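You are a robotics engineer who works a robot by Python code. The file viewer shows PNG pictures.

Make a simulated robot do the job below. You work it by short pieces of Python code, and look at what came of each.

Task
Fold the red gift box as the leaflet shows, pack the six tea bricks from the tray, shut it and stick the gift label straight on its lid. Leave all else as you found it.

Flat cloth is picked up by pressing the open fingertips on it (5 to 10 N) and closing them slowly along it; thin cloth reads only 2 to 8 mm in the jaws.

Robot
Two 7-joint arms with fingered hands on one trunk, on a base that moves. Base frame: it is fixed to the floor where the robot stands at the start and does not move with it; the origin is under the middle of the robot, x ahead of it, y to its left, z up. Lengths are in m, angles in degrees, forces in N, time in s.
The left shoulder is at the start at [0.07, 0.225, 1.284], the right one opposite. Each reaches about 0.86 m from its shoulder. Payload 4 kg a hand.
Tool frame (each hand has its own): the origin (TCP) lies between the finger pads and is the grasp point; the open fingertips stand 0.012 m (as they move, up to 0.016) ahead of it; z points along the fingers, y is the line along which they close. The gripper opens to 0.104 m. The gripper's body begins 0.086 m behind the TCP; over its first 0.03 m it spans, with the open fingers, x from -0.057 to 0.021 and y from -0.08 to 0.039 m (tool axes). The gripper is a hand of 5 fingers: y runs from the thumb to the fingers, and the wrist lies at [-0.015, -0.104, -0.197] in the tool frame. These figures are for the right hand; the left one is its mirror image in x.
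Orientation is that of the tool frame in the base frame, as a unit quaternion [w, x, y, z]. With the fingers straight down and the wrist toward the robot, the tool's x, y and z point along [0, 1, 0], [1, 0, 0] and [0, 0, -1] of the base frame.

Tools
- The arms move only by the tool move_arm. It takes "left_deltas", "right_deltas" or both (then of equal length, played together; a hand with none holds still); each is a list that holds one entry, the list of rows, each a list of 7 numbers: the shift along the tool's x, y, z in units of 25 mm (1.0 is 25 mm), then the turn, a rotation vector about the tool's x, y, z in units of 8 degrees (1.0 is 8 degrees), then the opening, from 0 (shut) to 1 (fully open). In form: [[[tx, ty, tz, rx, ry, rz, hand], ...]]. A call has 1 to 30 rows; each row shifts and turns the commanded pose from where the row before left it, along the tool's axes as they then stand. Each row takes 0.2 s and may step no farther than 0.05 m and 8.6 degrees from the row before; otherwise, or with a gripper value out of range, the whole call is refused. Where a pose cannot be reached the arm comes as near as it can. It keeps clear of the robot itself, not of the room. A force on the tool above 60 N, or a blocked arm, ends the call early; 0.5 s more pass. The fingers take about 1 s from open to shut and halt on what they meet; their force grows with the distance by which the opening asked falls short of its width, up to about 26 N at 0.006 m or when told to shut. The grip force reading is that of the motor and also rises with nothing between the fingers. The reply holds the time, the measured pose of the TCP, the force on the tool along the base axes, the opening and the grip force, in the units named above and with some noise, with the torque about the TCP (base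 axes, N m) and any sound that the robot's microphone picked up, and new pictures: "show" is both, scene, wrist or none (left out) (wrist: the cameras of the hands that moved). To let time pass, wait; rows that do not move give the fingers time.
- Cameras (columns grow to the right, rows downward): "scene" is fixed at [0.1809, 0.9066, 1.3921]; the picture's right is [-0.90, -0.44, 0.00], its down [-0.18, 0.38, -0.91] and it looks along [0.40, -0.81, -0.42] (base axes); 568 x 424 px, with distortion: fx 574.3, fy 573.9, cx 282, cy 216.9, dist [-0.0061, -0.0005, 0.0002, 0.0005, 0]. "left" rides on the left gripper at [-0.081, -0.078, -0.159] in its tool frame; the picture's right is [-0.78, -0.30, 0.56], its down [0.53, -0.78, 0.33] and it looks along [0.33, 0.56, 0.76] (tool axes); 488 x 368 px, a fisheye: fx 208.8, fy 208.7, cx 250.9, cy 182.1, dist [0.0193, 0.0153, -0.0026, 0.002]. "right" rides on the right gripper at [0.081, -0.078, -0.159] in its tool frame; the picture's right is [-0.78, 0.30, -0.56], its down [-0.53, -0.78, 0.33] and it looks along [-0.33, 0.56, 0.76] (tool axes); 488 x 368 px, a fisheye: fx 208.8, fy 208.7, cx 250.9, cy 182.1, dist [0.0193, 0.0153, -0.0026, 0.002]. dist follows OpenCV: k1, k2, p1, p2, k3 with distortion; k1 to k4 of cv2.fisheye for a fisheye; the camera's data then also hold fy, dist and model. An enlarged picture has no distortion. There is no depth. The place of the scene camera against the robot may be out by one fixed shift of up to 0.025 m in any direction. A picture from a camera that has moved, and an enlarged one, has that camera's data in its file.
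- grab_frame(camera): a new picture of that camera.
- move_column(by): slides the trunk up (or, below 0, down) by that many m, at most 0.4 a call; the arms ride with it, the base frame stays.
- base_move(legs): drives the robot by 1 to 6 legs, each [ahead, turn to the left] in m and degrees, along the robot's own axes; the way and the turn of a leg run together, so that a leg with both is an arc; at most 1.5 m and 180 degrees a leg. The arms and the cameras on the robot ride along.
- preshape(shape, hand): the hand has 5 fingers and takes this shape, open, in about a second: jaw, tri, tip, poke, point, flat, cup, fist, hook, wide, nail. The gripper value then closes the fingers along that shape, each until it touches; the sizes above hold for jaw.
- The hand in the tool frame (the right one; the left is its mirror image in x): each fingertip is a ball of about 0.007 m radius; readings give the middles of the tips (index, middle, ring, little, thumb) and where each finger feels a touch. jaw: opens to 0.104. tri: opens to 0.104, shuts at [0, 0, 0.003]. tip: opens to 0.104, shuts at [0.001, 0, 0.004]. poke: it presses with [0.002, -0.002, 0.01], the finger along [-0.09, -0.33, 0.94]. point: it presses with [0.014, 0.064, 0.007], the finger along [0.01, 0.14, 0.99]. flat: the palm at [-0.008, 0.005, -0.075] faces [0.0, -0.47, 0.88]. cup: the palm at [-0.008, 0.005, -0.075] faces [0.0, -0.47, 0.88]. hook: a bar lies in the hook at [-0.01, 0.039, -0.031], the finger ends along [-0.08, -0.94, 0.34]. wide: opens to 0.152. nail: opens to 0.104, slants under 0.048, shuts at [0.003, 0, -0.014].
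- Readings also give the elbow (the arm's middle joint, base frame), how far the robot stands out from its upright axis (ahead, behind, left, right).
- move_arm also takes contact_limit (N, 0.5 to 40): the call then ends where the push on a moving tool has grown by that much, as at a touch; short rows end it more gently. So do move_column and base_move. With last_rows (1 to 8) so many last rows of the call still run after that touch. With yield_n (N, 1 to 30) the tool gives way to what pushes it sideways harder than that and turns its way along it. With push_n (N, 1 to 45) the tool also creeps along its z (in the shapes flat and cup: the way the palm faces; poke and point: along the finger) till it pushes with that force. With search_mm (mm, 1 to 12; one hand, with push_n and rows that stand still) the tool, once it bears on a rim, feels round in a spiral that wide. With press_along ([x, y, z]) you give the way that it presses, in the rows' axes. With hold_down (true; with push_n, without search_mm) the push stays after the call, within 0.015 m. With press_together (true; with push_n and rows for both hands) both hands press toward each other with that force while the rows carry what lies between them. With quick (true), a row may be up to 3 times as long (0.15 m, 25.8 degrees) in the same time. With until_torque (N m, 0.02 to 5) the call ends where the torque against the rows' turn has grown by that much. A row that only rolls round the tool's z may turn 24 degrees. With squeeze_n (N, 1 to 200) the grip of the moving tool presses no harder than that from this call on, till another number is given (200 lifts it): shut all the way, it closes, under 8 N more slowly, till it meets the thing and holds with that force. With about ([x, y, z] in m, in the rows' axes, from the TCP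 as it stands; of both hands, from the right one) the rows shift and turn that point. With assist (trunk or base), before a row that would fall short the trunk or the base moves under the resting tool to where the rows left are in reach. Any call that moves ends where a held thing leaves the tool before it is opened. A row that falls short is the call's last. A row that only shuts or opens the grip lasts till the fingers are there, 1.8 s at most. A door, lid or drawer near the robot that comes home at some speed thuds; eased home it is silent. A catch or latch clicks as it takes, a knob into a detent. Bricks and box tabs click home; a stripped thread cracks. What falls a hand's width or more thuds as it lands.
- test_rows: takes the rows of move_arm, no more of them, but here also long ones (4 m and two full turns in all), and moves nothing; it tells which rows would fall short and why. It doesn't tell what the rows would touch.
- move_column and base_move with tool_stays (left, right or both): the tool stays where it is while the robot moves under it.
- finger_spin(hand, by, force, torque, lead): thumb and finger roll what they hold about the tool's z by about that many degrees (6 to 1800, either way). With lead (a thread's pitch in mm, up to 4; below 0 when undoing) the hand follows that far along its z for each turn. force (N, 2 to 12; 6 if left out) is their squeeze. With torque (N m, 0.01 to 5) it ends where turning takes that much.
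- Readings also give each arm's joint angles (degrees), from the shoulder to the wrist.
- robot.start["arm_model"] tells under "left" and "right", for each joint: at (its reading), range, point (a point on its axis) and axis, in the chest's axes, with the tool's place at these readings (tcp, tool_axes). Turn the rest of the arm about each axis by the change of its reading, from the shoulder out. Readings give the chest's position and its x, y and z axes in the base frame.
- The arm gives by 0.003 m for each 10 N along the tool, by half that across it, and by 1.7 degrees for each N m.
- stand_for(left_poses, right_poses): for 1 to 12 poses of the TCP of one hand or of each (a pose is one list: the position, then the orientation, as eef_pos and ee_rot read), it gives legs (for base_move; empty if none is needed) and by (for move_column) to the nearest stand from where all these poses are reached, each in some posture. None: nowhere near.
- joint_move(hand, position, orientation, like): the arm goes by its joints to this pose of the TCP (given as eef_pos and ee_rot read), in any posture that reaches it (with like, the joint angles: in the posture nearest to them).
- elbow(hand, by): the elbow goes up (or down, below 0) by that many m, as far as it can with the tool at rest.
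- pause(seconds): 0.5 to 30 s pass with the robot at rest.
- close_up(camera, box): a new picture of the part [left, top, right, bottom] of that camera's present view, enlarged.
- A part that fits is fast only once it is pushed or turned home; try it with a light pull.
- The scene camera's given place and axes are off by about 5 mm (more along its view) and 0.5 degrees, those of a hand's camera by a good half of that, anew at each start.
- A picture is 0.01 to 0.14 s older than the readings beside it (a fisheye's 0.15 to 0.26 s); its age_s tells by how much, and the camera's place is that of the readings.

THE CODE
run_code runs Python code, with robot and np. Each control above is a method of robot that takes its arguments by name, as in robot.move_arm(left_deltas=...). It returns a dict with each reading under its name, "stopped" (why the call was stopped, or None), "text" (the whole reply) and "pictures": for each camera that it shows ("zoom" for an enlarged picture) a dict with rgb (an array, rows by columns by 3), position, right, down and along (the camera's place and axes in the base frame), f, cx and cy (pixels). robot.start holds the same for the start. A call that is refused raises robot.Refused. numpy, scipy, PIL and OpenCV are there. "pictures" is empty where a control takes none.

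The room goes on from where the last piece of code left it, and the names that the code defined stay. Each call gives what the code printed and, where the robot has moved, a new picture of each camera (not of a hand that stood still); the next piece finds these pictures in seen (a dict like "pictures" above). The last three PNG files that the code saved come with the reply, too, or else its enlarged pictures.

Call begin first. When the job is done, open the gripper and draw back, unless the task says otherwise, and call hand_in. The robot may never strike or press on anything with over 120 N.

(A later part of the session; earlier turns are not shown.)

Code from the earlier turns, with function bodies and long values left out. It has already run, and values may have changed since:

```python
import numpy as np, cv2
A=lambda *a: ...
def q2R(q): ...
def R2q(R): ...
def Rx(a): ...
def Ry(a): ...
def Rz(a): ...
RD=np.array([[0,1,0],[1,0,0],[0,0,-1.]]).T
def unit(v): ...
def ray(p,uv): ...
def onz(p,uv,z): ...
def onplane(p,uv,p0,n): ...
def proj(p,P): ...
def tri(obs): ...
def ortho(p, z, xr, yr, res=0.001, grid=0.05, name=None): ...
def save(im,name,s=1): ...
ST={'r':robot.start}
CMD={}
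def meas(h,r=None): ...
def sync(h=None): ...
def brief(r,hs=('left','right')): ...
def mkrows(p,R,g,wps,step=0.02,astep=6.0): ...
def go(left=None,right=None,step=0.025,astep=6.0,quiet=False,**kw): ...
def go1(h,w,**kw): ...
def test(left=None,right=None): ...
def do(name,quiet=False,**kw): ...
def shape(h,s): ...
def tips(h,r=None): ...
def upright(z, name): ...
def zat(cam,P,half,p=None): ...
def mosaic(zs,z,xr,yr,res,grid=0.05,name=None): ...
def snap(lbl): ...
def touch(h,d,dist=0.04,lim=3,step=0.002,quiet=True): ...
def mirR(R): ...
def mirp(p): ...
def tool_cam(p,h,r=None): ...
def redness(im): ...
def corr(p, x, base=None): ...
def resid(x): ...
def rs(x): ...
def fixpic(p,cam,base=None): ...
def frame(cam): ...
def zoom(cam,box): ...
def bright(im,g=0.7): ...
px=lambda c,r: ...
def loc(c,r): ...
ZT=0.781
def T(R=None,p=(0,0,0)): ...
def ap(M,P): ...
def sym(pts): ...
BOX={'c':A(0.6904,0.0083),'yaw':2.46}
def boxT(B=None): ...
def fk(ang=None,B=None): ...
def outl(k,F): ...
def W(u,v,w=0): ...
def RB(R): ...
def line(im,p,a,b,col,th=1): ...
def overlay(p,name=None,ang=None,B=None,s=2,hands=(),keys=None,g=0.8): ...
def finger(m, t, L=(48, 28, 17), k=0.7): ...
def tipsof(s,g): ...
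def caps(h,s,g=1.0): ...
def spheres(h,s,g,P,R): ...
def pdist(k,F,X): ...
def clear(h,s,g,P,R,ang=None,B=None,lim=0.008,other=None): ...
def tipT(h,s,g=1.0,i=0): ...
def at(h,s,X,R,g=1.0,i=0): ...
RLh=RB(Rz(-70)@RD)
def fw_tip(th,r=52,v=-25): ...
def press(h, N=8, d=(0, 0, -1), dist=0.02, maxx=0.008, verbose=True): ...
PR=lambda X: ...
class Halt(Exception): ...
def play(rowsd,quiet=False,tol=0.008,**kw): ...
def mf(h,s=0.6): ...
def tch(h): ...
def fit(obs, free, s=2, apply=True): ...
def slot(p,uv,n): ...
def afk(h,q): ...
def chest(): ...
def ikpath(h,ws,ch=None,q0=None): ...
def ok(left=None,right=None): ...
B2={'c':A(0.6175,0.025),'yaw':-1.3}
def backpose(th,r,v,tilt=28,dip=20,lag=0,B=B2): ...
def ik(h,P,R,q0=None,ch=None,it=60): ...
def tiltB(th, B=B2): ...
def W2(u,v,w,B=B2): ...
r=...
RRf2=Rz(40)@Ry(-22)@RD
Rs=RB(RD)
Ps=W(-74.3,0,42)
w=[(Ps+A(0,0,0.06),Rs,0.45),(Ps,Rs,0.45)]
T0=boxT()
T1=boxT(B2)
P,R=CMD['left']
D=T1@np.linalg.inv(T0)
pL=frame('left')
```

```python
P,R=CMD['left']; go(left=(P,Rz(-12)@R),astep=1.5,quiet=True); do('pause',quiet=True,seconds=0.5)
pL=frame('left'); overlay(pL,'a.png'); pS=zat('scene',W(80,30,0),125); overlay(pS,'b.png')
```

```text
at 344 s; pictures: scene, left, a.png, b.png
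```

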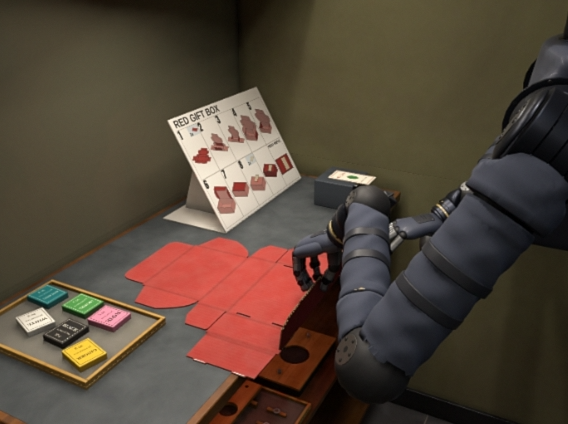

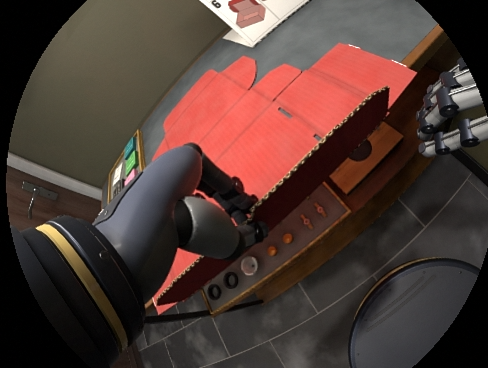

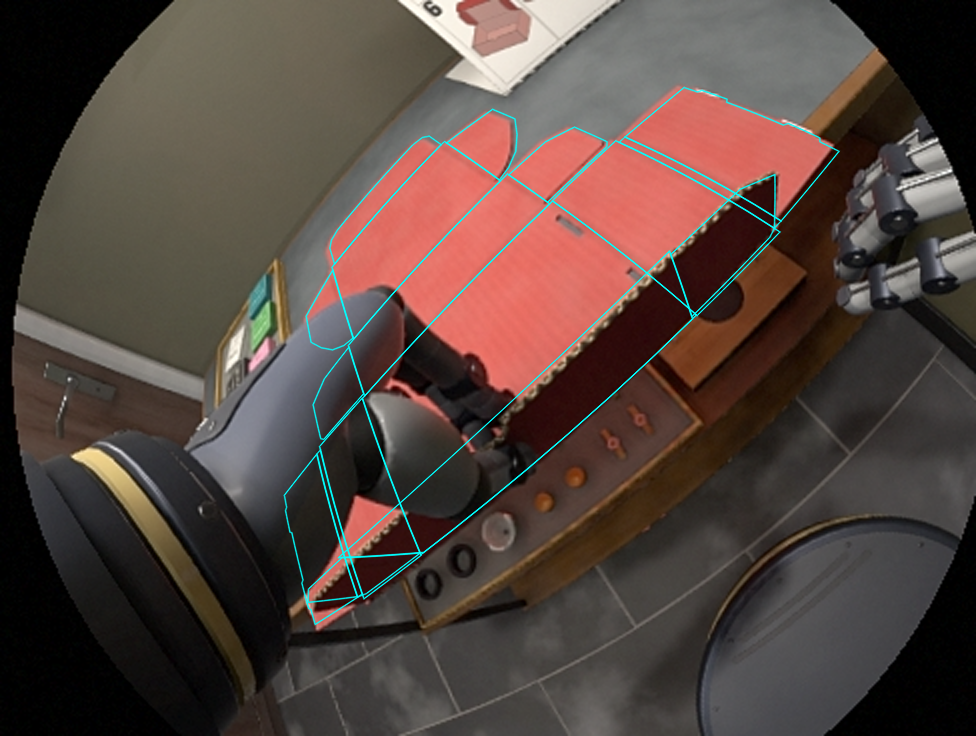

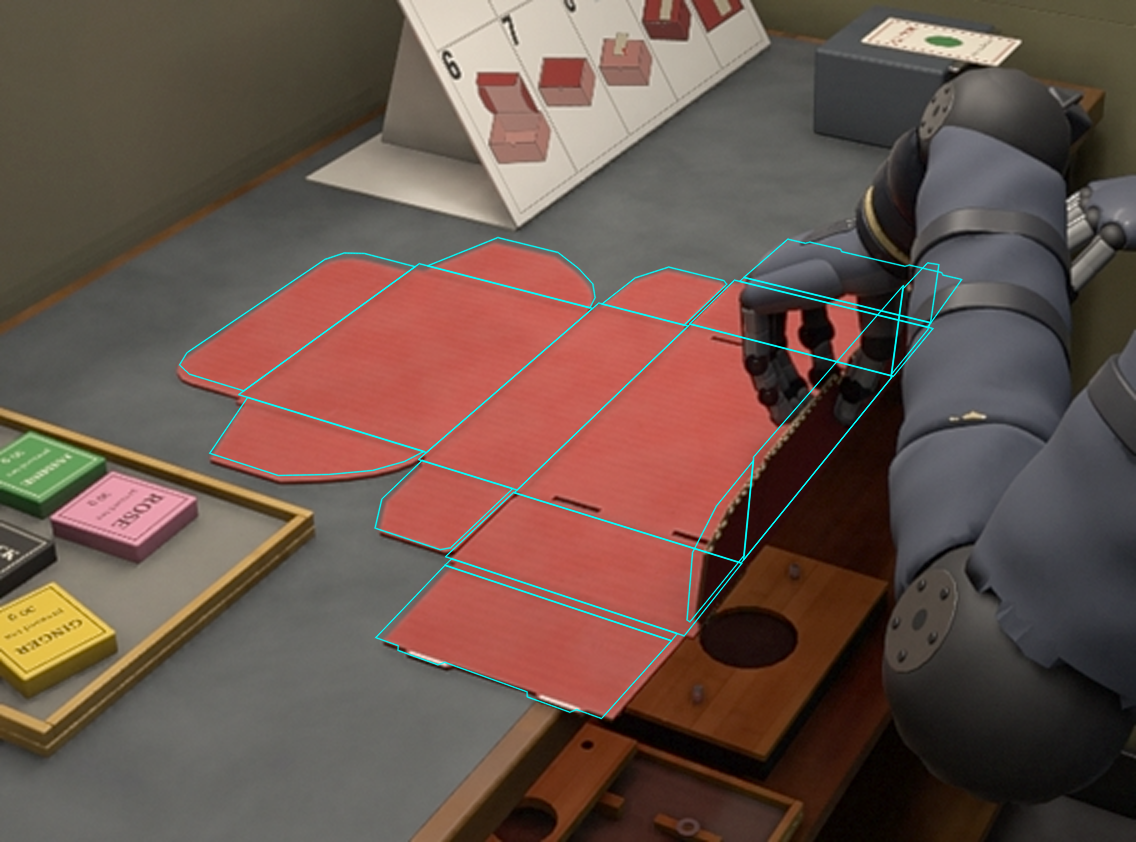

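```python
P,R=CMD['left']; go(left=(P,Rz(6)@R),astep=3,quiet=True); go(left=(None,None,0.45),quiet=True); do('pause',quiet=True,seconds=0.5)
w=[(P+A(0,0,0.07),None),((0.62,0.17,0.94),Rz(-50)@RD,1)]; w2=[((0.47,-0.2,0.90),Rz(30)@RD),((0.55,-0.22,0.93),Rz(30)@RD)]
assert ok(left=w); go(left=w,quiet=True)
assert ok(right=w2); go(right=w2,quiet=True)
do('base_move',legs=[[0.06,0]],quiet=True); r=do('move_column',by=-0.04); sync(); print(r['chest position'],r['robot x, y, heading'])
shape('left','point'); shape('right','flat')
pL=frame('left'); overlay(pL,'a.png')
```

```text
right hand would fall short: row 1 (row 1: joint 4 at its end (1 is at the shoulder); short by 0.021 m and 4.0 degrees; another posture of the arm reaches the last pose; with assist the robot looks for a place from which the rows are in reach)
right fingertips at the last pose, as now bent (base frame): [[0.599, -0.187, 0.926], [0.608, -0.201, 0.925], [0.616, -0.215, 0.929], [0.62, -0.231, 0.947], [0.5, -0.251, 0.929]]
Traceback (most recent call last):
  File "code36", line 4, in <module>
    assert ok(right=w2); go(right=w2,quiet=True)
           ~~^^^^^^^^^^
AssertionError
at 351 s; pictures: scene, left
```

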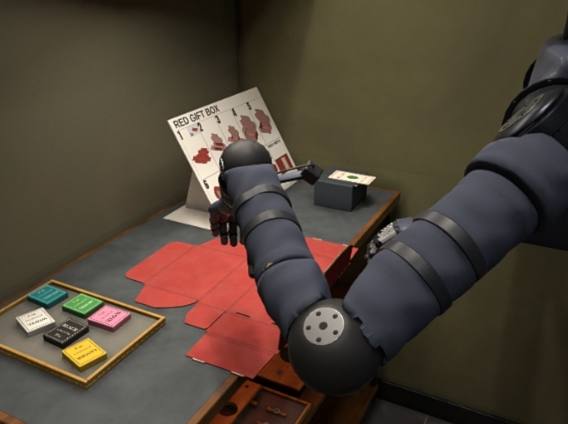

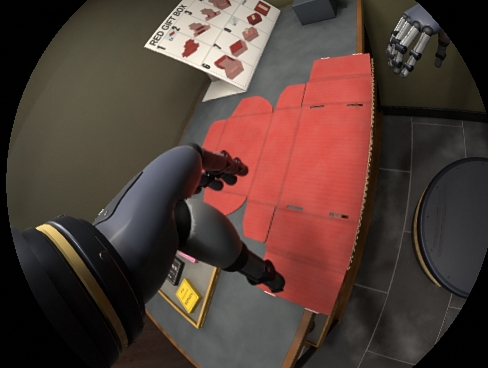

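```python
pL=frame('left')
fit([slot(pL,(635,213),'RB'),slot(pL,(709,208),'RF'),slot(pL,(590,416),'LB'),slot(pL,(678,431),'LF')],['x','y','yaw'])
B2=dict(BOX)
RLp=RB(Rz(-110)@Rx(-15)@RD); PLp=at('left','point',W(71.5+28,80,8),RLp)
RRf=RB(Rz(28)@Ry(-22)@RD)
def base_tip(th,r=122,v=25):
    t=np.radians(th); return W(71.5-r*np.cos(t)-8*np.sin(t),v,r*np.sin(t)-8*np.cos(t))
def PRr(X,R=None):
    R=RRf if R is None else R; return (at('right','flat',X,R,i=1),R)
path=[(W(-110,25,-18),0),(W(-59,25,-18),0),(W(-59,25,10),9)]+[(base_tip(t),t) for t in (15,30,45,60,75,90,100)]
for X,t in path:
    P,R=PRr(X); print(t,clear('right','flat',1,P,R,{'B':t},tiltB(t,B2),other=('left','point',1,PLp,RLp)),clear('left','point',1,PLp,RLp,{'B':t},tiltB(t,B2),lim=0.02))
for ch in [(A(0.18,0,1.165),np.eye(3)),(A(0.18,0,1.205),np.eye(3))]:
    print(ch[0]); ikpath('left',[(PLp,RLp)],ch); ikpath('right',[PRr(X) for X,t in path[::2]],ch)
```

```text
fit {} [0.6167 0.0254] {'yaw': -0.343} res [-0.8  0.3  0.5  1.6  0.2 -0.7  0.1 -0.3]
0 {} {'B': ('i2', 0), 'eBL': ('i2', 19), 'table': ('i2', 2)}
0 {'base': ('r1', -5), 'F': ('r1', -5), 'table': ('r2', 3)} {'B': ('i2', 0), 'eBL': ('i2', 19), 'table': ('i2', 2)}
9 {'base': ('r1', -7), 'F': ('r1', -8)} {'B': ('i2', 0), 'eBL': ('i2', 19), 'table': ('i2', 2)}
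15 {'base': ('l2', -8), 'F': ('r1', -8)} {'B': ('i2', 0), 'eBL': ('i2', 19), 'table': ('i2', 2)}
30 {'base': ('r1', -7), 'F': ('l1', -6)} {'B': ('i2', 0), 'eBL': ('i2', 19), 'table': ('i2', 2)}
45 {'base': ('r2', -4), 'F': ('r1', -1)} {'B': ('i2', 0), 'eBL': ('i2', 19), 'table': ('i2', 2)}
60 {'base': ('r2', -4), 'F': ('r1', 2)} {'B': ('i2', 0), 'eBL': ('i2', 19), 'table': ('i2', 2)}
75 {'base': ('r2', -3), 'F': ('r1', 7)} {'B': ('i2', 0), 'eBL': ('i2', 19), 'table': ('i2', 2)}
90 {'base': ('r2', -3)} {'base': ('i2', 20), 'B': ('i2', 0), 'eBL': ('i2', 19), 'table': ('i2', 2)}
100 {'base': ('r2', -2)} {'base': ('i2', 18), 'B': ('i2', 0), 'eFL': ('palm', 8), 'eBL': ('i2', 19), 'table': ('i2', 2)}
[0.18  0.    1.165]
  q [ 67.  15. -69.  31. 101. -96. -92.] err 0.000 margin 19 elbow [0.55 0.29 1.04] wrist [0.85 0.23 0.97]
  q [ -1.  32. -83. 121. -52. -62.  72.] err 0.000 margin 23 elbow [ 0.25 -0.38  0.87] wrist [ 0.28 -0.07  0.85]
  q [  2.  31. -76. 125. -41. -61.  63.] err 0.000 margin 19 elbow [ 0.27 -0.38  0.87] wrist [ 0.33 -0.07  0.88]
  q [  4.  30. -72. 131. -33. -65.  55.] err 0.000 margin 13 elbow [ 0.28 -0.37  0.87] wrist [ 0.35 -0.07  0.92]
  q [ 10.  26. -65. 135. -21. -71.  46.] err 0.000 margin 9 elbow [ 0.31 -0.36  0.87] wrist [ 0.39 -0.07  0.97]
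  q [ 18.  24. -59. 130.  -9. -71.  42.] err 0.000 margin 14 elbow [ 0.35 -0.35  0.88] wrist [ 0.45 -0.07  0.99]
[0.18  0.    1.205]
  q [  66.    6.  -62.   12.   93.  -96. -104.] err 0.000 margin 10 elbow [0.56 0.24 1.08] wrist [0.85 0.23 0.97]
  q [ -2.  31. -83. 113. -56. -57.  78.] err 0.000 margin 31 elbow [ 0.24 -0.38  0.91] wrist [ 0.28 -0.07  0.85]
  q [  2.  31. -77. 117. -45. -56.  69.] err 0.000 margin 27 elbow [ 0.26 -0.38  0.91] wrist [ 0.33 -0.07  0.88]
  q [  3.  30. -73. 124. -37. -59.  60.] err 0.000 margin 20 elbow [ 0.27 -0.38  0.91] wrist [ 0.35 -0.07  0.92]
  q [  9.  29. -68. 129. -25. -64.  52.] err 0.000 margin 15 elbow [ 0.3  -0.37  0.91] wrist [ 0.39 -0.07  0.97]
  q [ 17.  27. -63. 125. -13. -64.  48.] err 0.000 margin 19 elbow [ 0.35 -0.36  0.92] wrist [ 0.45 -0.07  0.99]
at 353 s; pictures: none, as the robot has not moved
```

```python
do('base_move',legs=[[0.06,0]],tool_stays='both',quiet=True); r=do('move_column',by=-0.04,tool_stays='both'); sync(); print(r['chest position'],r['robot x, y, heading'])
shape('left','point')
RLp=RB(Rz(-102)@Rx(-17)@RD); PLp=at('left','point',W(71.5+27,75,8),RLp)
w=[(PLp+A(0,0,0.08),RLp),(PLp+A(0,0,0.008),RLp)]; assert ok(left=w); go(left=w,quiet=True)
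press('left',9)
print(tips('left')[0],W(71.5+27,75,8))
pL=frame('left'); overlay(pL,'a.png')
```

```text
t=358.6 stop=None
 L p=[0.6203 0.1695 0.9415] z=[-0.  0. -1.] y=[ 0.65 -0.76 -0.  ] F=[-0.2, 1.0, -0.4] op=0.0974 gf=0.0
 R p=[ 0.4447 -0.1702  0.7847] z=[ 0.28  0.24 -0.93] y=[0.71 0.6  0.37] F=[0.1, 0.2, -0.5] op=0.0969 gf=0.0
[0.1814, 0.0008, 1.1663] [0.18, -0.0011, -0.3]
pressed 8.6 extra 0.005
t=369.9 stop=None
 L p=[0.7415 0.1572 0.7839] z=[-0.29  0.05 -0.96] y=[-0.22 -0.98  0.02] F=[-1.7, 2.0, 8.3] op=0.0000 gf=0.1
   | left_mean force: [-0.36, 1.71, 7.78]
   | left_touch: [[-0.0108, 0.0666, 0.005], -, -, -, -]
   | right_mean force: [0.12, -0.11, 0.57]
[0.7147 0.0998 0.7898] [0.7156 0.0998 0.79  ]
at 370 s; pictures: scene, left, a.png
```

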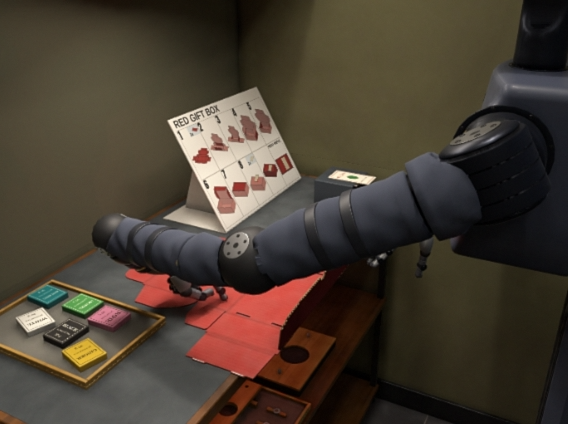

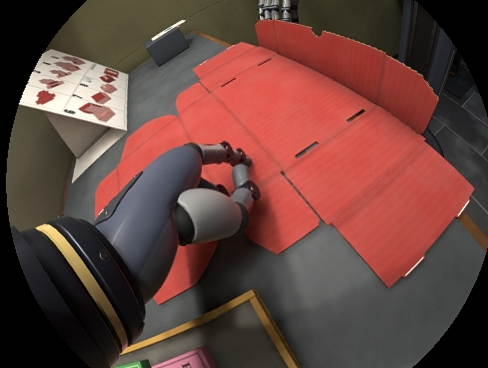

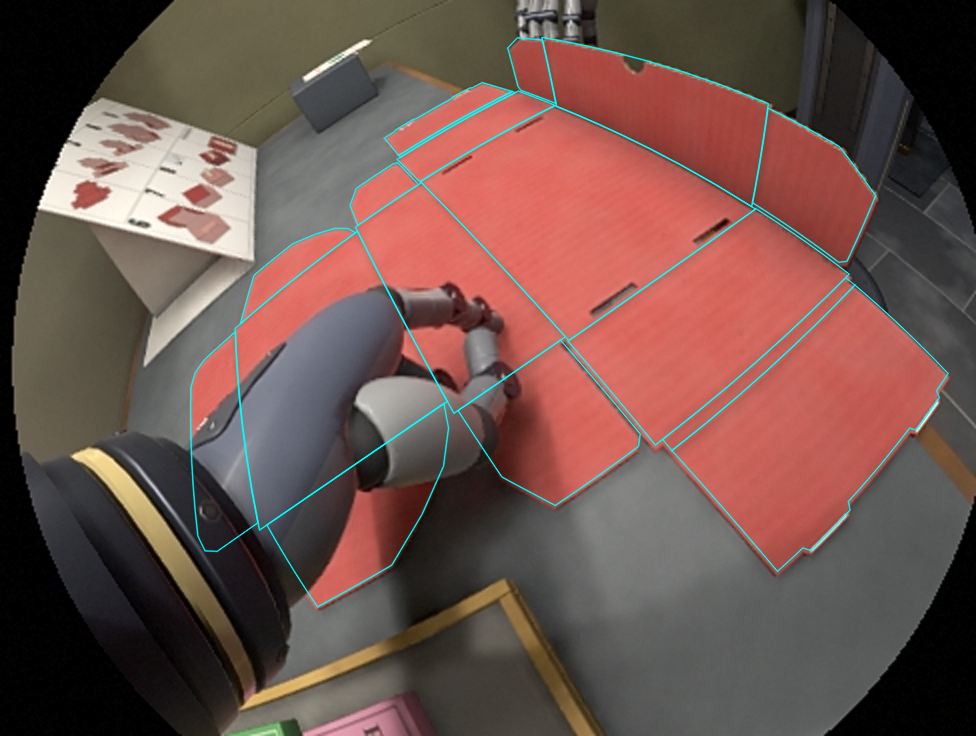

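```python
print(ST['r']['left_elbow'])
shape('right','flat')
VP=45
w=[PRr(W(-115,-40,30)),PRr(W(-115,VP,-22))]; w2=[PRr(W(-61,VP,-22)),PRr(W(-61,VP,10))]+[PRr(base_tip(t,v=VP)) for t in (15,30,45,60,75,90,100)]
assert ok(right=w+w2)
go(right=w,quiet=True); r=go(right=w2[0],step=0.005,contact_limit=4,quiet=True)
assert not r['stopped']
for X,t in [(W(-61,VP,-5),0),(W(-61,VP,10),9)]+[(base_tip(t,v=VP),t) for t in (15,25,35,45)]:
    go(right=PRr(X),step=0.005,quiet=True); print(t,mf('right'),ST['r']['left_mean force'],[k for k,a in zip('imrlt',tch('right') or []) if a])
pL=frame('left'); overlay(pL,'a.png',{'B':45},tiltB(45,B2))
```

```text
[0.5363, 0.2995, 1.0179]
0 [-1.06 -0.59 -1.12] [0.23, 0.37, 7.34] ['m']
9 [-1.01  0.16 -1.44] [-0.05, 1.08, 7.73] ['m']
15 [-0.92 -0.13 -1.47] [0.74, 0.19, 8.03] ['m']
25 [ 0.09 -0.26 -2.64] [0.67, 0.2, 8.14] ['m']
35 [-0.76 -0.3  -2.45] [0.84, 0.42, 9.32] ['m', 'r']
45 [-1.97 -0.33 -1.5 ] [1.3, -0.23, 7.79] ['r']
at 390 s; pictures: scene, right, a.png
```

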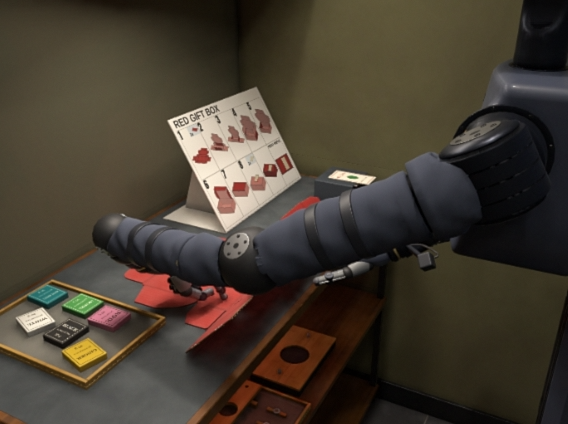

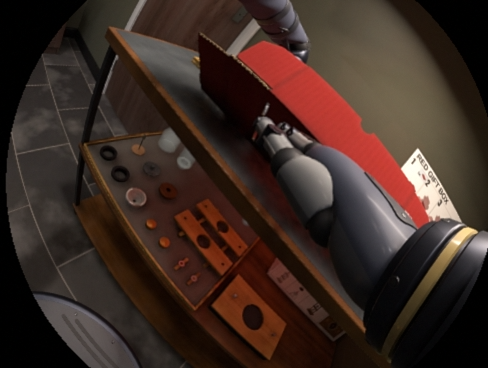

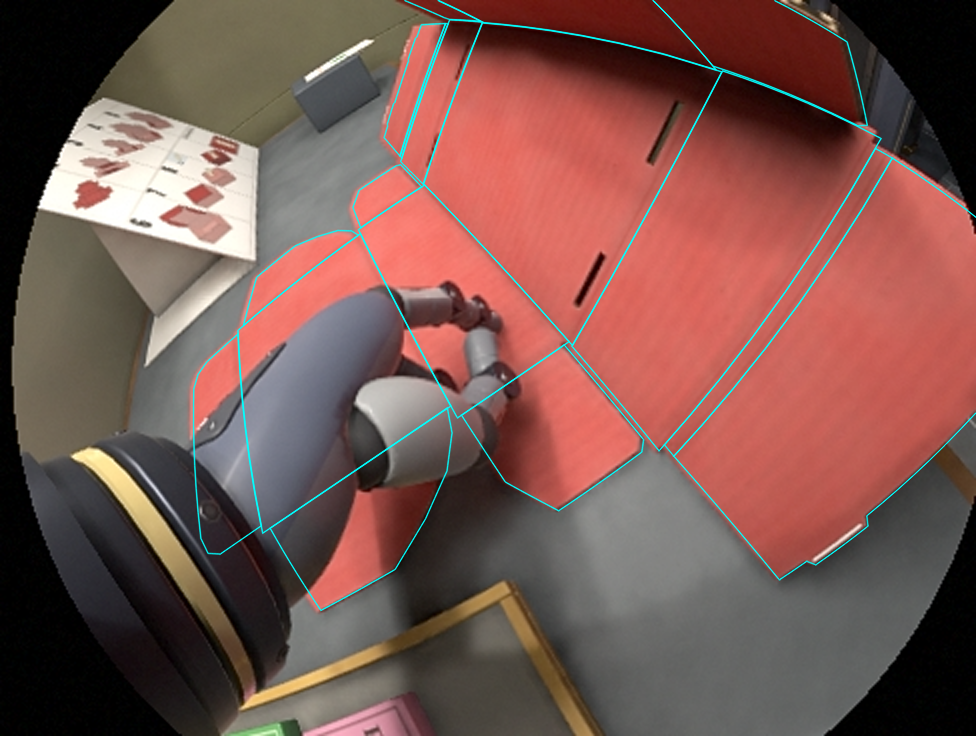

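```python
for t in (55,65,75,85,92,98):
    go(right=PRr(base_tip(t,v=VP)),step=0.006,quiet=True); print(t,mf('right'),ST['r']['left_mean force'],[k for k,a in zip('imrlt',tch('right') or []) if a])
pL=frame('left'); overlay(pL,'a.png',{'B':98},tiltB(98,B2))
overlay(zat('scene',W(80,30,60),110),'b.png',{'B':98},tiltB(98,B2))
for t in (105,112,118,124): print(t,clear('left','point',1,PLp,RLp,{'B':t},tiltB(t,B2),lim=0.02))
```

```text
55 [-1.12 -0.29 -1.67] [0.95, -0.04, 7.98] ['r']
65 [-1.61  0.17 -0.04] [1.1, -0.62, 7.39] ['r']
75 [-1.51 -0.21 -0.8 ] [0.66, -1.1, 7.01] ['r']
85 [-1.19 -0.53 -0.35] [0.61, -1.03, 7.09] ['m']
92 [-1.14  0.11 -0.79] [0.99, -1.06, 7.1] ['m']
98 [-1.54 -0.06 -0.34] [1.13, -0.21, 7.46] ['m']
105 {'base': ('i1', 16), 'B': ('i2', 0), 'eFL': ('palm', -5), 'SL': ('t1', 17), 'fL': ('r0', 19), 'table': ('i2', 2)}
112 {'base': ('i0', 11), 'F': ('palm', 18), 'B': ('i2', 0), 'eFL': ('palm', -12), 'SL': ('t1', 10), 'fL': ('r0', 19), 'table': ('i2', 2)}
118 {'base': ('palm', 1), 'F': ('palm', 11), 'B': ('i2', 0), 'eFL': ('palm', -13), 'SL': ('palm', 3), 'sL': ('t0', 11), 'IL': ('t0', 15), 'fL': ('r0', 19), 'table': ('i2', 2)}
124 {'base': ('palm', -9), 'F': ('palm', 6), 'B': ('i2', 0), 'eFL': ('palm', -13), 'SL': ('palm', -8), 'sL': ('t0', 0), 'IL': ('t0', 5), 'fL': ('r0', 19), 'table': ('i2', 2)}
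at 401 s; pictures: scene, right, a.png, b.png
```

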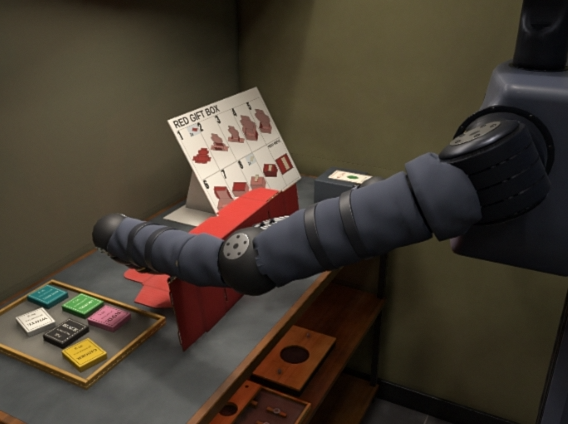

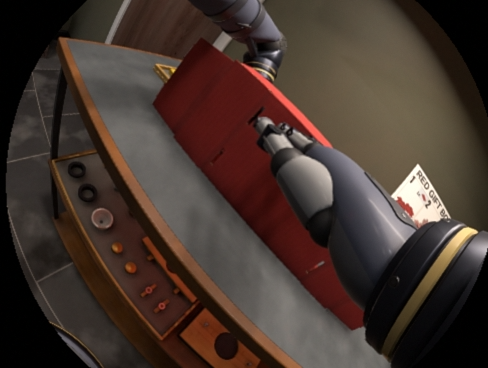

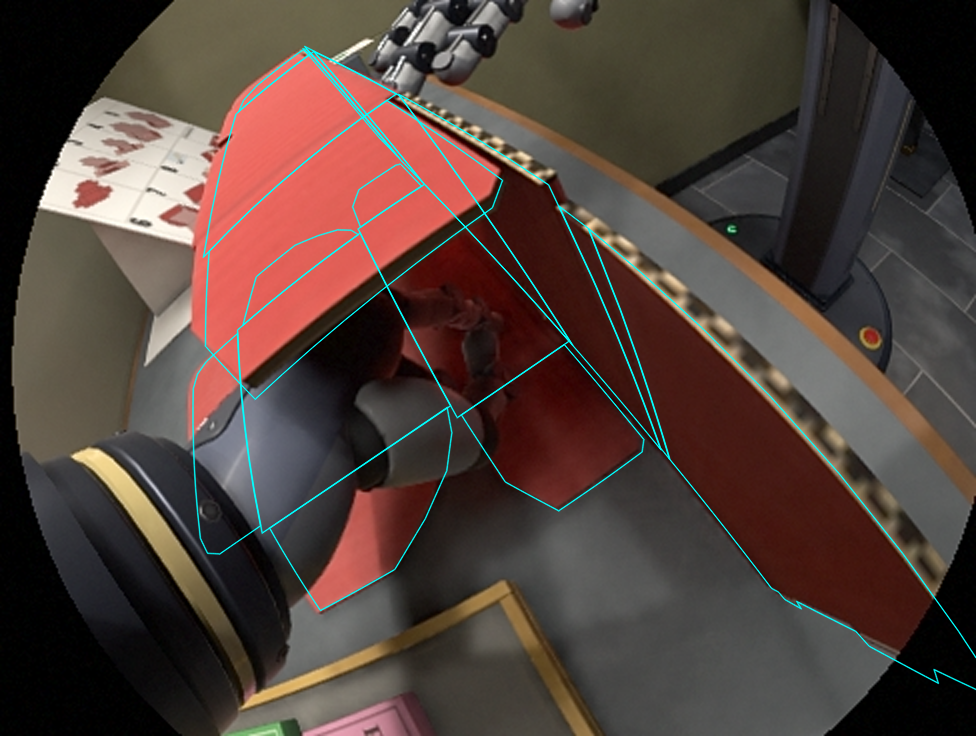

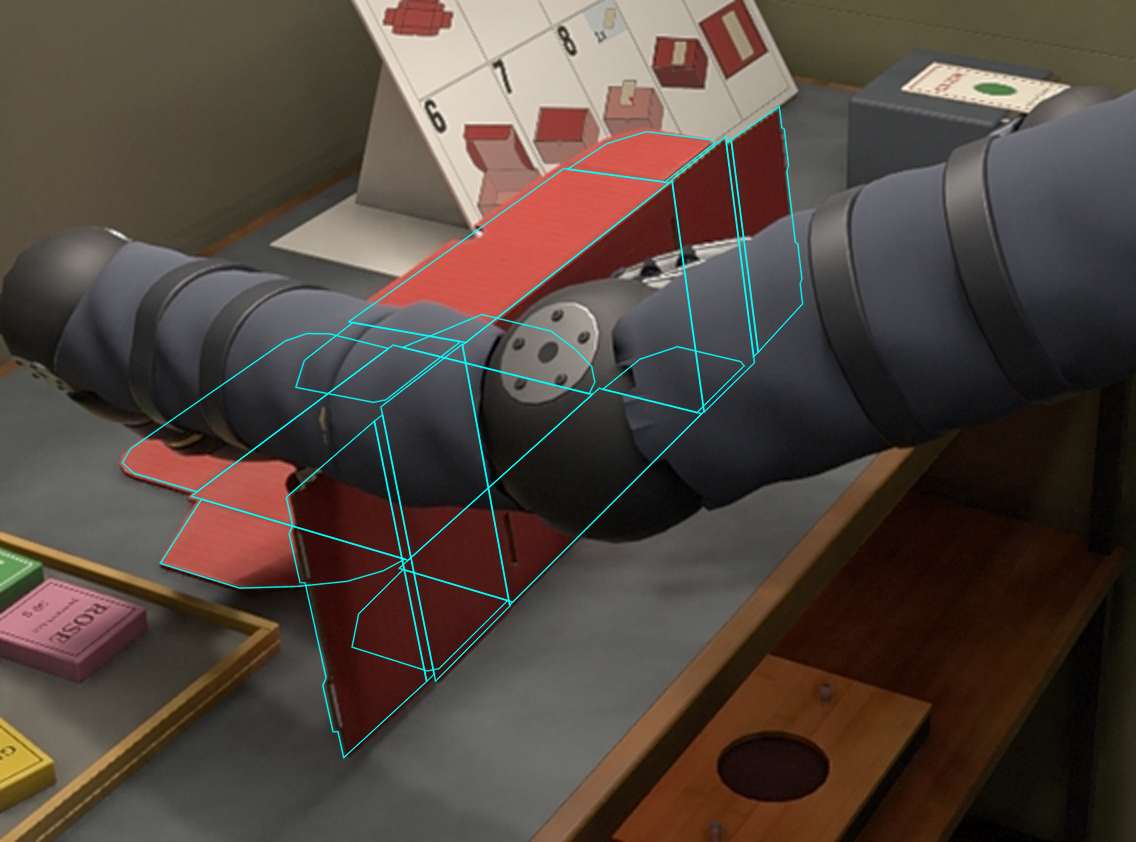

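```python
res=[]
for s,g in (('point',1),('poke',1),('flat',1)):
  for yaw in (-85,-100,-115):
    for pit in (0,-10,-20,-30,-40,-50):
      for roll in (0,-10,-20,-30,-40):
        R=RB(Rz(yaw)@Ry(pit)@Rx(roll)@RD); X=W(71.5+50,88,8); P=at('left',s,X,R,g,i=1 if s=='flat' else 0)
        Xs,r,N=spheres('left',s,g,P,R)
        far=np.linalg.norm(Xs-X,axis=1)>0.028; tb=(Xs[far,2]-r[far]-ZT-0.002).min()
        if tb<0.004: continue
        m=1;e=1
        for th in (112,124):
            F=fk({'B':th},tiltB(th,B2)); m=min(m,min((pdist(k,F,Xs)-r).min() for k in ('base','F','SL','IL','sL')))
        ea=None
        for a in (0,-10,-20,-30,-40,-50):
            F=fk({'B':124,'eFL':a},tiltB(124,B2))
            if (pdist('eFL',F,Xs)-r).min()>0: ea=a; break
        tr=(Xs[:,0]+r>0.765)&(Xs[:,1]+r>0.205); trc=(Xs[tr,2]-r[tr]).min()-0.802 if tr.any() else 1
        res.append((round(min(m,tb,trc)*1000),round(m*1000),round(tb*1000),round(trc*1000),ea,s,yaw,pit,roll,(P+R@A(0.015,-0.104,-0.197)).round(2).tolist()))
res.sort(key=lambda a:-a[0])
for a in res[:30]: print(a)
```

```text
(9, 9, 17, 34, -30, 'point', -100, 0, -20, [0.86, 0.26, 0.97])
(8, 11, 8, 15, -10, 'point', -100, -10, -20, [0.87, 0.29, 0.94])
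(8, 9, 8, 25, -10, 'poke', -85, -20, -40, [0.87, 0.27, 0.89])
(7, 8, 7, 26, -10, 'point', -85, 0, -30, [0.85, 0.29, 0.95])
(7, 14, 7, 33, -30, 'point', -100, 0, -30, [0.89, 0.25, 0.95])
(7, 7, 8, 25, -20, 'point', -115, -10, -20, [0.91, 0.25, 0.94])
(5, 5, 16, 16, -20, 'point', -100, -10, -10, [0.83, 0.29, 0.95])
(5, 9, 7, 5, 0, 'poke', -100, -30, -40, [0.91, 0.25, 0.86])
(5, 5, 10, 9, 0, 'poke', -115, -40, -20, [0.9, 0.25, 0.86])
(2, 2, 16, 16, -30, 'point', -115, -10, -10, [0.88, 0.26, 0.95])
(2, 2, 6, 42, -50, 'poke', -85, -10, -40, [0.87, 0.25, 0.91])
(1, 1, 16, 60, -50, 'poke', -85, -10, -30, [0.84, 0.25, 0.93])
(1, 1, 8, 25, -20, 'poke', -100, -20, -40, [0.9, 0.23, 0.89])
(0, 0, 25, 32, -30, 'point', -100, 0, -10, [0.83, 0.26, 0.98])
(0, 6, 7, 0, 0, 'point', -100, -20, -10, [0.84, 0.32, 0.91])
(0, 0, 22, 16, -30, 'point', -115, -10, 0, [0.85, 0.28, 0.96])
(0, 11, 13, 0, -10, 'point', -115, -20, 0, [0.86, 0.3, 0.92])
(0, 9, 7, 0, 0, 'point', -115, -20, -10, [0.89, 0.29, 0.91])
(0, 0, 17, 42, None, 'poke', -100, -20, -30, [0.88, 0.24, 0.91])
(0, 0, 15, 21, -20, 'poke', -115, -30, -30, [0.92, 0.22, 0.88])
(0, 0, 7, 5, 0, 'poke', -115, -30, -40, [0.94, 0.2, 0.86])
(-1, -1, 17, 42, -30, 'poke', -85, -20, -30, [0.84, 0.28, 0.91])
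(-1, 4, 6, -1, 0, 'flat', -115, -20, 0, [0.85, 0.34, 0.89])
(-2, -2, 7, 68, None, 'point', -115, 0, -30, [0.92, 0.21, 0.95])
(-2, 2, 7, -2, 0, 'poke', -100, -40, -30, [0.88, 0.27, 0.85])
(-2, 9, 7, -2, 0, 'poke', -115, -40, -30, [0.92, 0.23, 0.85])
(-3, -3, 8, 25, 0, 'point', -85, -10, -20, [0.82, 0.31, 0.94])
(-3, -3, 16, 34, None, 'poke', -115, -30, -20, [0.89, 0.24, 0.9])
(-3, -3, 9, 20, 0, 'flat', -115, -10, 0, [0.84, 0.33, 0.93])
(-4, -4, 17, 41, -20, 'point', -85, 0, -20, [0.82, 0.28, 0.97])
at 401 s; pictures: none, as the robot has not moved
```

```python
go(right=[PRr(base_tip(t,v=VP)) for t in (88,78,68,58)],step=0.006,quiet=True); print(mf('right'),tch('right'))
go(left=(CMD['left'][0]+A(0,0,0.013),None),step=0.004,quiet=True)
r=do('base_move',legs=[[0.04,0]],tool_stays='both'); sync(); print(r['chest position'])
RLp=RB(Rz(-97)@Ry(-6)@Rx(-22)@RD); PLp=at('left','point',W(71.5+48,88,8),RLp)
w=[(PLp+A(0,0,0.008),RLp)]; assert ok(left=w); go(left=w,quiet=True,step=0.008,astep=3)
press('left',8)
print(tips('left')[0],W(71.5+48,88,8),ST['r']['left_elbow'])
pL=frame('left'); overlay(pL,'a.png',{'B':64},tiltB(64,B2))
```

```text
[ 0.07 -0.26 -0.06] None
t=406.9 stop=None
 L p=[0.7424 0.1572 0.7942] z=[-0.28  0.06 -0.96] y=[-0.22 -0.98 -0.  ] F=[0.3, -0.2, -0.3] op=0.0962 gf=0.1
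 R p=[0.533  0.037  0.8234] z=[ 0.33  0.18 -0.93] y=[0.82 0.43 0.37] F=[0.3, 0.2, 0.3] op=0.0001 gf=0.0
   | cut short: leg 1
[0.2097, 0.0003, 1.1669]
pressed 9.7 extra 0.0061
t=416.1 stop=None
 L p=[0.7563 0.1697 0.7754] z=[-0.39 -0.06 -0.92] y=[-0.13 -0.98  0.12] F=[1.1, 2.4, 9.7] op=0.0000 gf=0.1
   | left_mean force: [0.24, 0.74, 7.94]
   | left_touch: [[-0.0116, 0.0652, 0.0044], -, -, -, -]
   | right_mean force: [-0.08, 0.23, -0.12]
[0.7356 0.1098 0.788 ] [0.7367 0.1127 0.79  ] [0.5586, 0.3015, 1.0103]
at 416 s; pictures: scene, right, left, a.png
```

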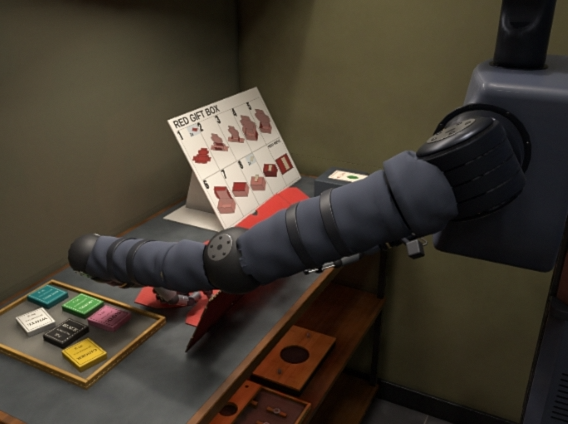

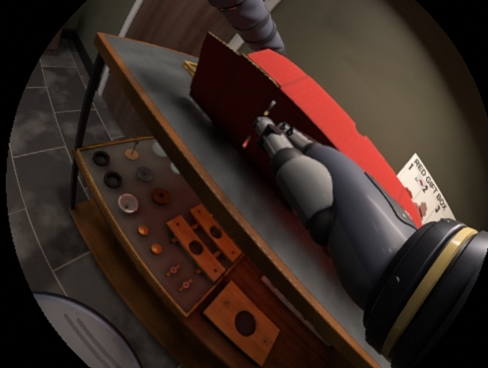

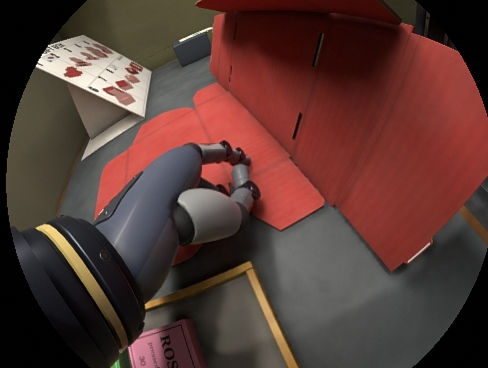

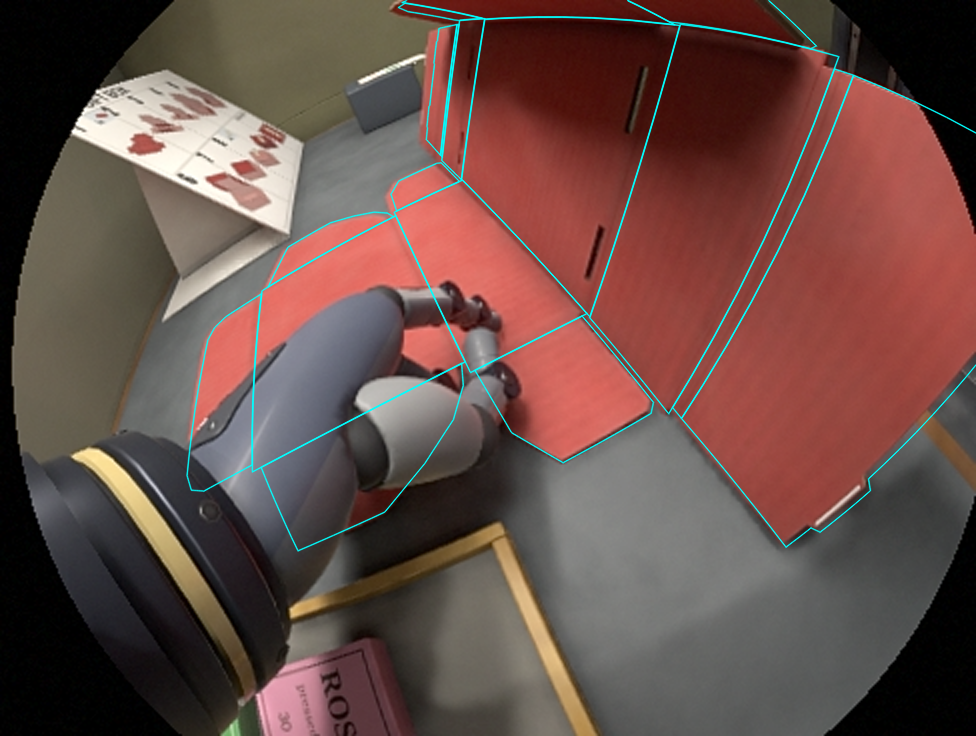

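```python
w=[PRr(base_tip(t,v=VP)) for t in (70,85,98,105,111,116,124)]; assert ok(right=w)
for t in (70,85,98,105,111,116):
    go(right=PRr(base_tip(t,v=VP)),step=0.006,quiet=True); print(t,mf('right'),ST['r']['left_mean force'],[k for k,a in zip('imrlt',tch('right') or []) if a],[k for k,a in zip('imrlt',tch('left') or []) if a])
pL=frame('left'); overlay(pL,'a.png',{'B':116},tiltB(116,B2))
overlay(zat('scene',W(80,30,60),110),'b.png',{'B':116},tiltB(116,B2))
```

```text
70 [-0.1   0.04 -0.22] [0.6, 0.84, 8.74] [] ['i']
85 [-1.01  0.07 -0.62] [0.44, 0.24, 9.38] ['r'] ['i']
98 [-1.24  0.15 -0.14] [-0.66, 0.13, 8.35] ['r'] ['i']
105 [-0.79  0.36  0.82] [0.45, 0.36, 8.95] ['r'] ['i']
111 [-1.24 -0.4  -0.19] [0.05, 0.09, 9.42] ['r'] ['i']
116 [-0.71  0.17  0.81] [0.47, 0.64, 8.45] ['r'] ['i']
at 428 s; pictures: scene, right, left, a.png, b.png
```

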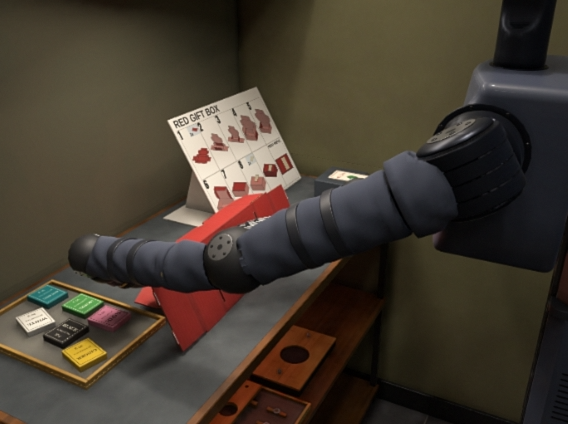

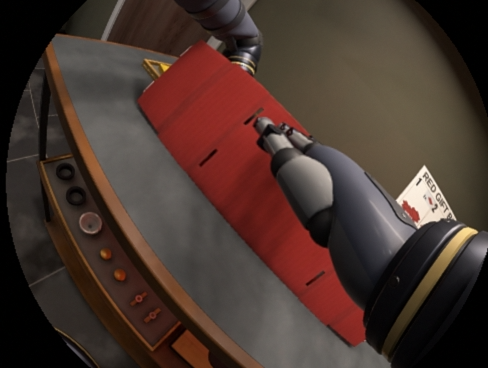

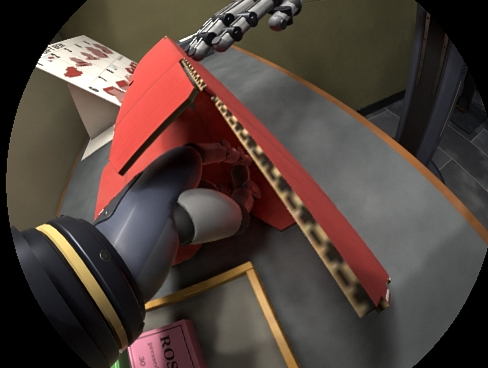

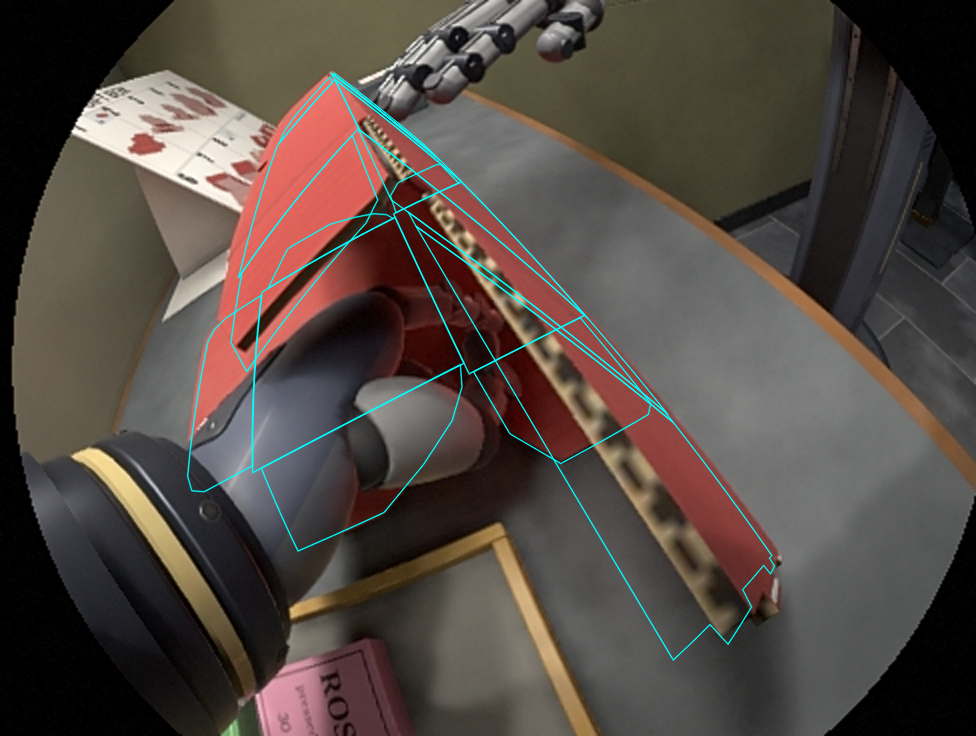

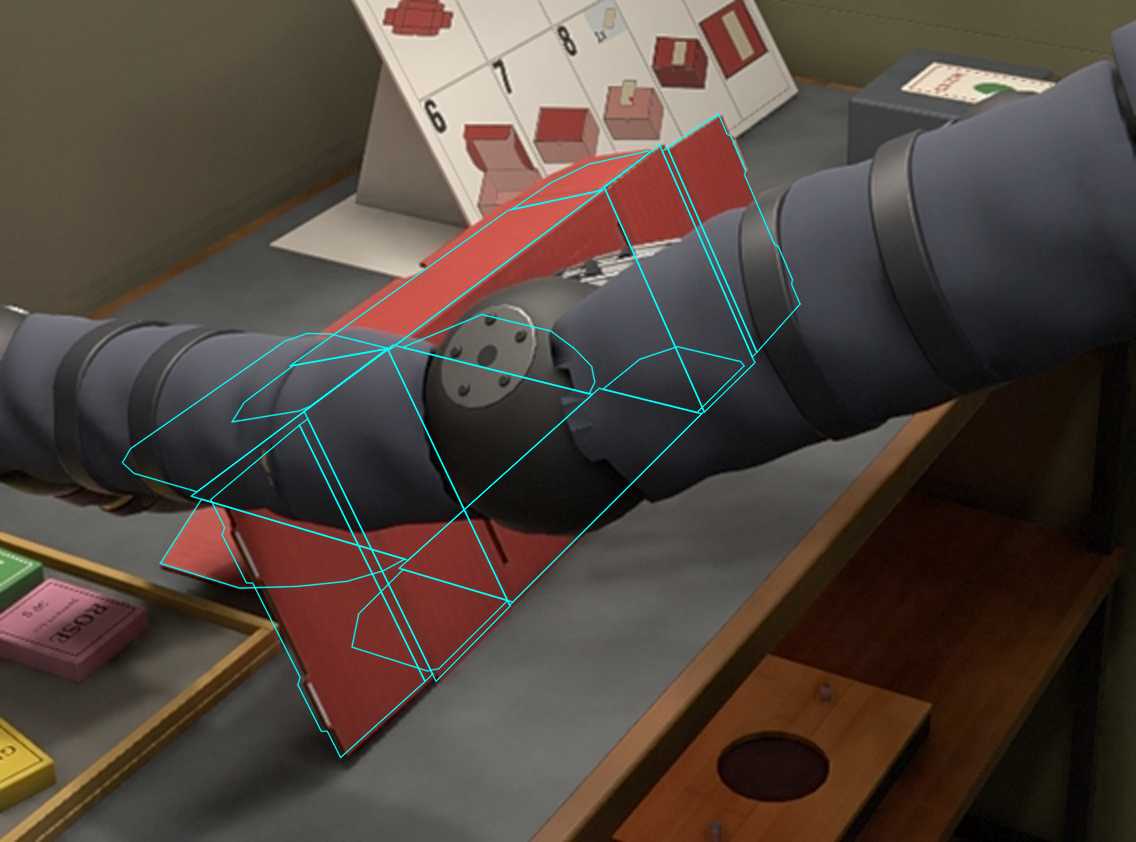

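```python
for t in (120,124):
    go(right=PRr(base_tip(t,v=VP)),step=0.004,quiet=True); print(t,mf('right'),ST['r']['left_mean force'],[k for k,a in zip('imrlt',tch('right') or []) if a],[k for k,a in zip('imrlt',tch('left') or []) if a])
pR=frame('right'); overlay(pR,'a.png',{'B':124},tiltB(124,B2))
go(right=[PRr(base_tip(t,v=VP)) for t in (115,105,95,85,78)],step=0.006,quiet=True); print(mf('right',1),tch('right'))
pL=frame('left'); overlay(pL,'b.png',{'B':90},tiltB(90,B2))
overlay(zat('scene',W(80,30,60),110),'c.png',{'B':90},tiltB(90,B2))
```

```text
120 [-0.71  0.49  0.58] [0.28, 0.11, 8.52] ['r'] ['i']
124 [-0.27 -0.08  1.18] [0.06, -0.07, 9.04] ['r'] ['i']
[-0.24 -0.33  0.15] None
at 437 s; pictures: scene, right, left, a.png, b.png, c.png
```

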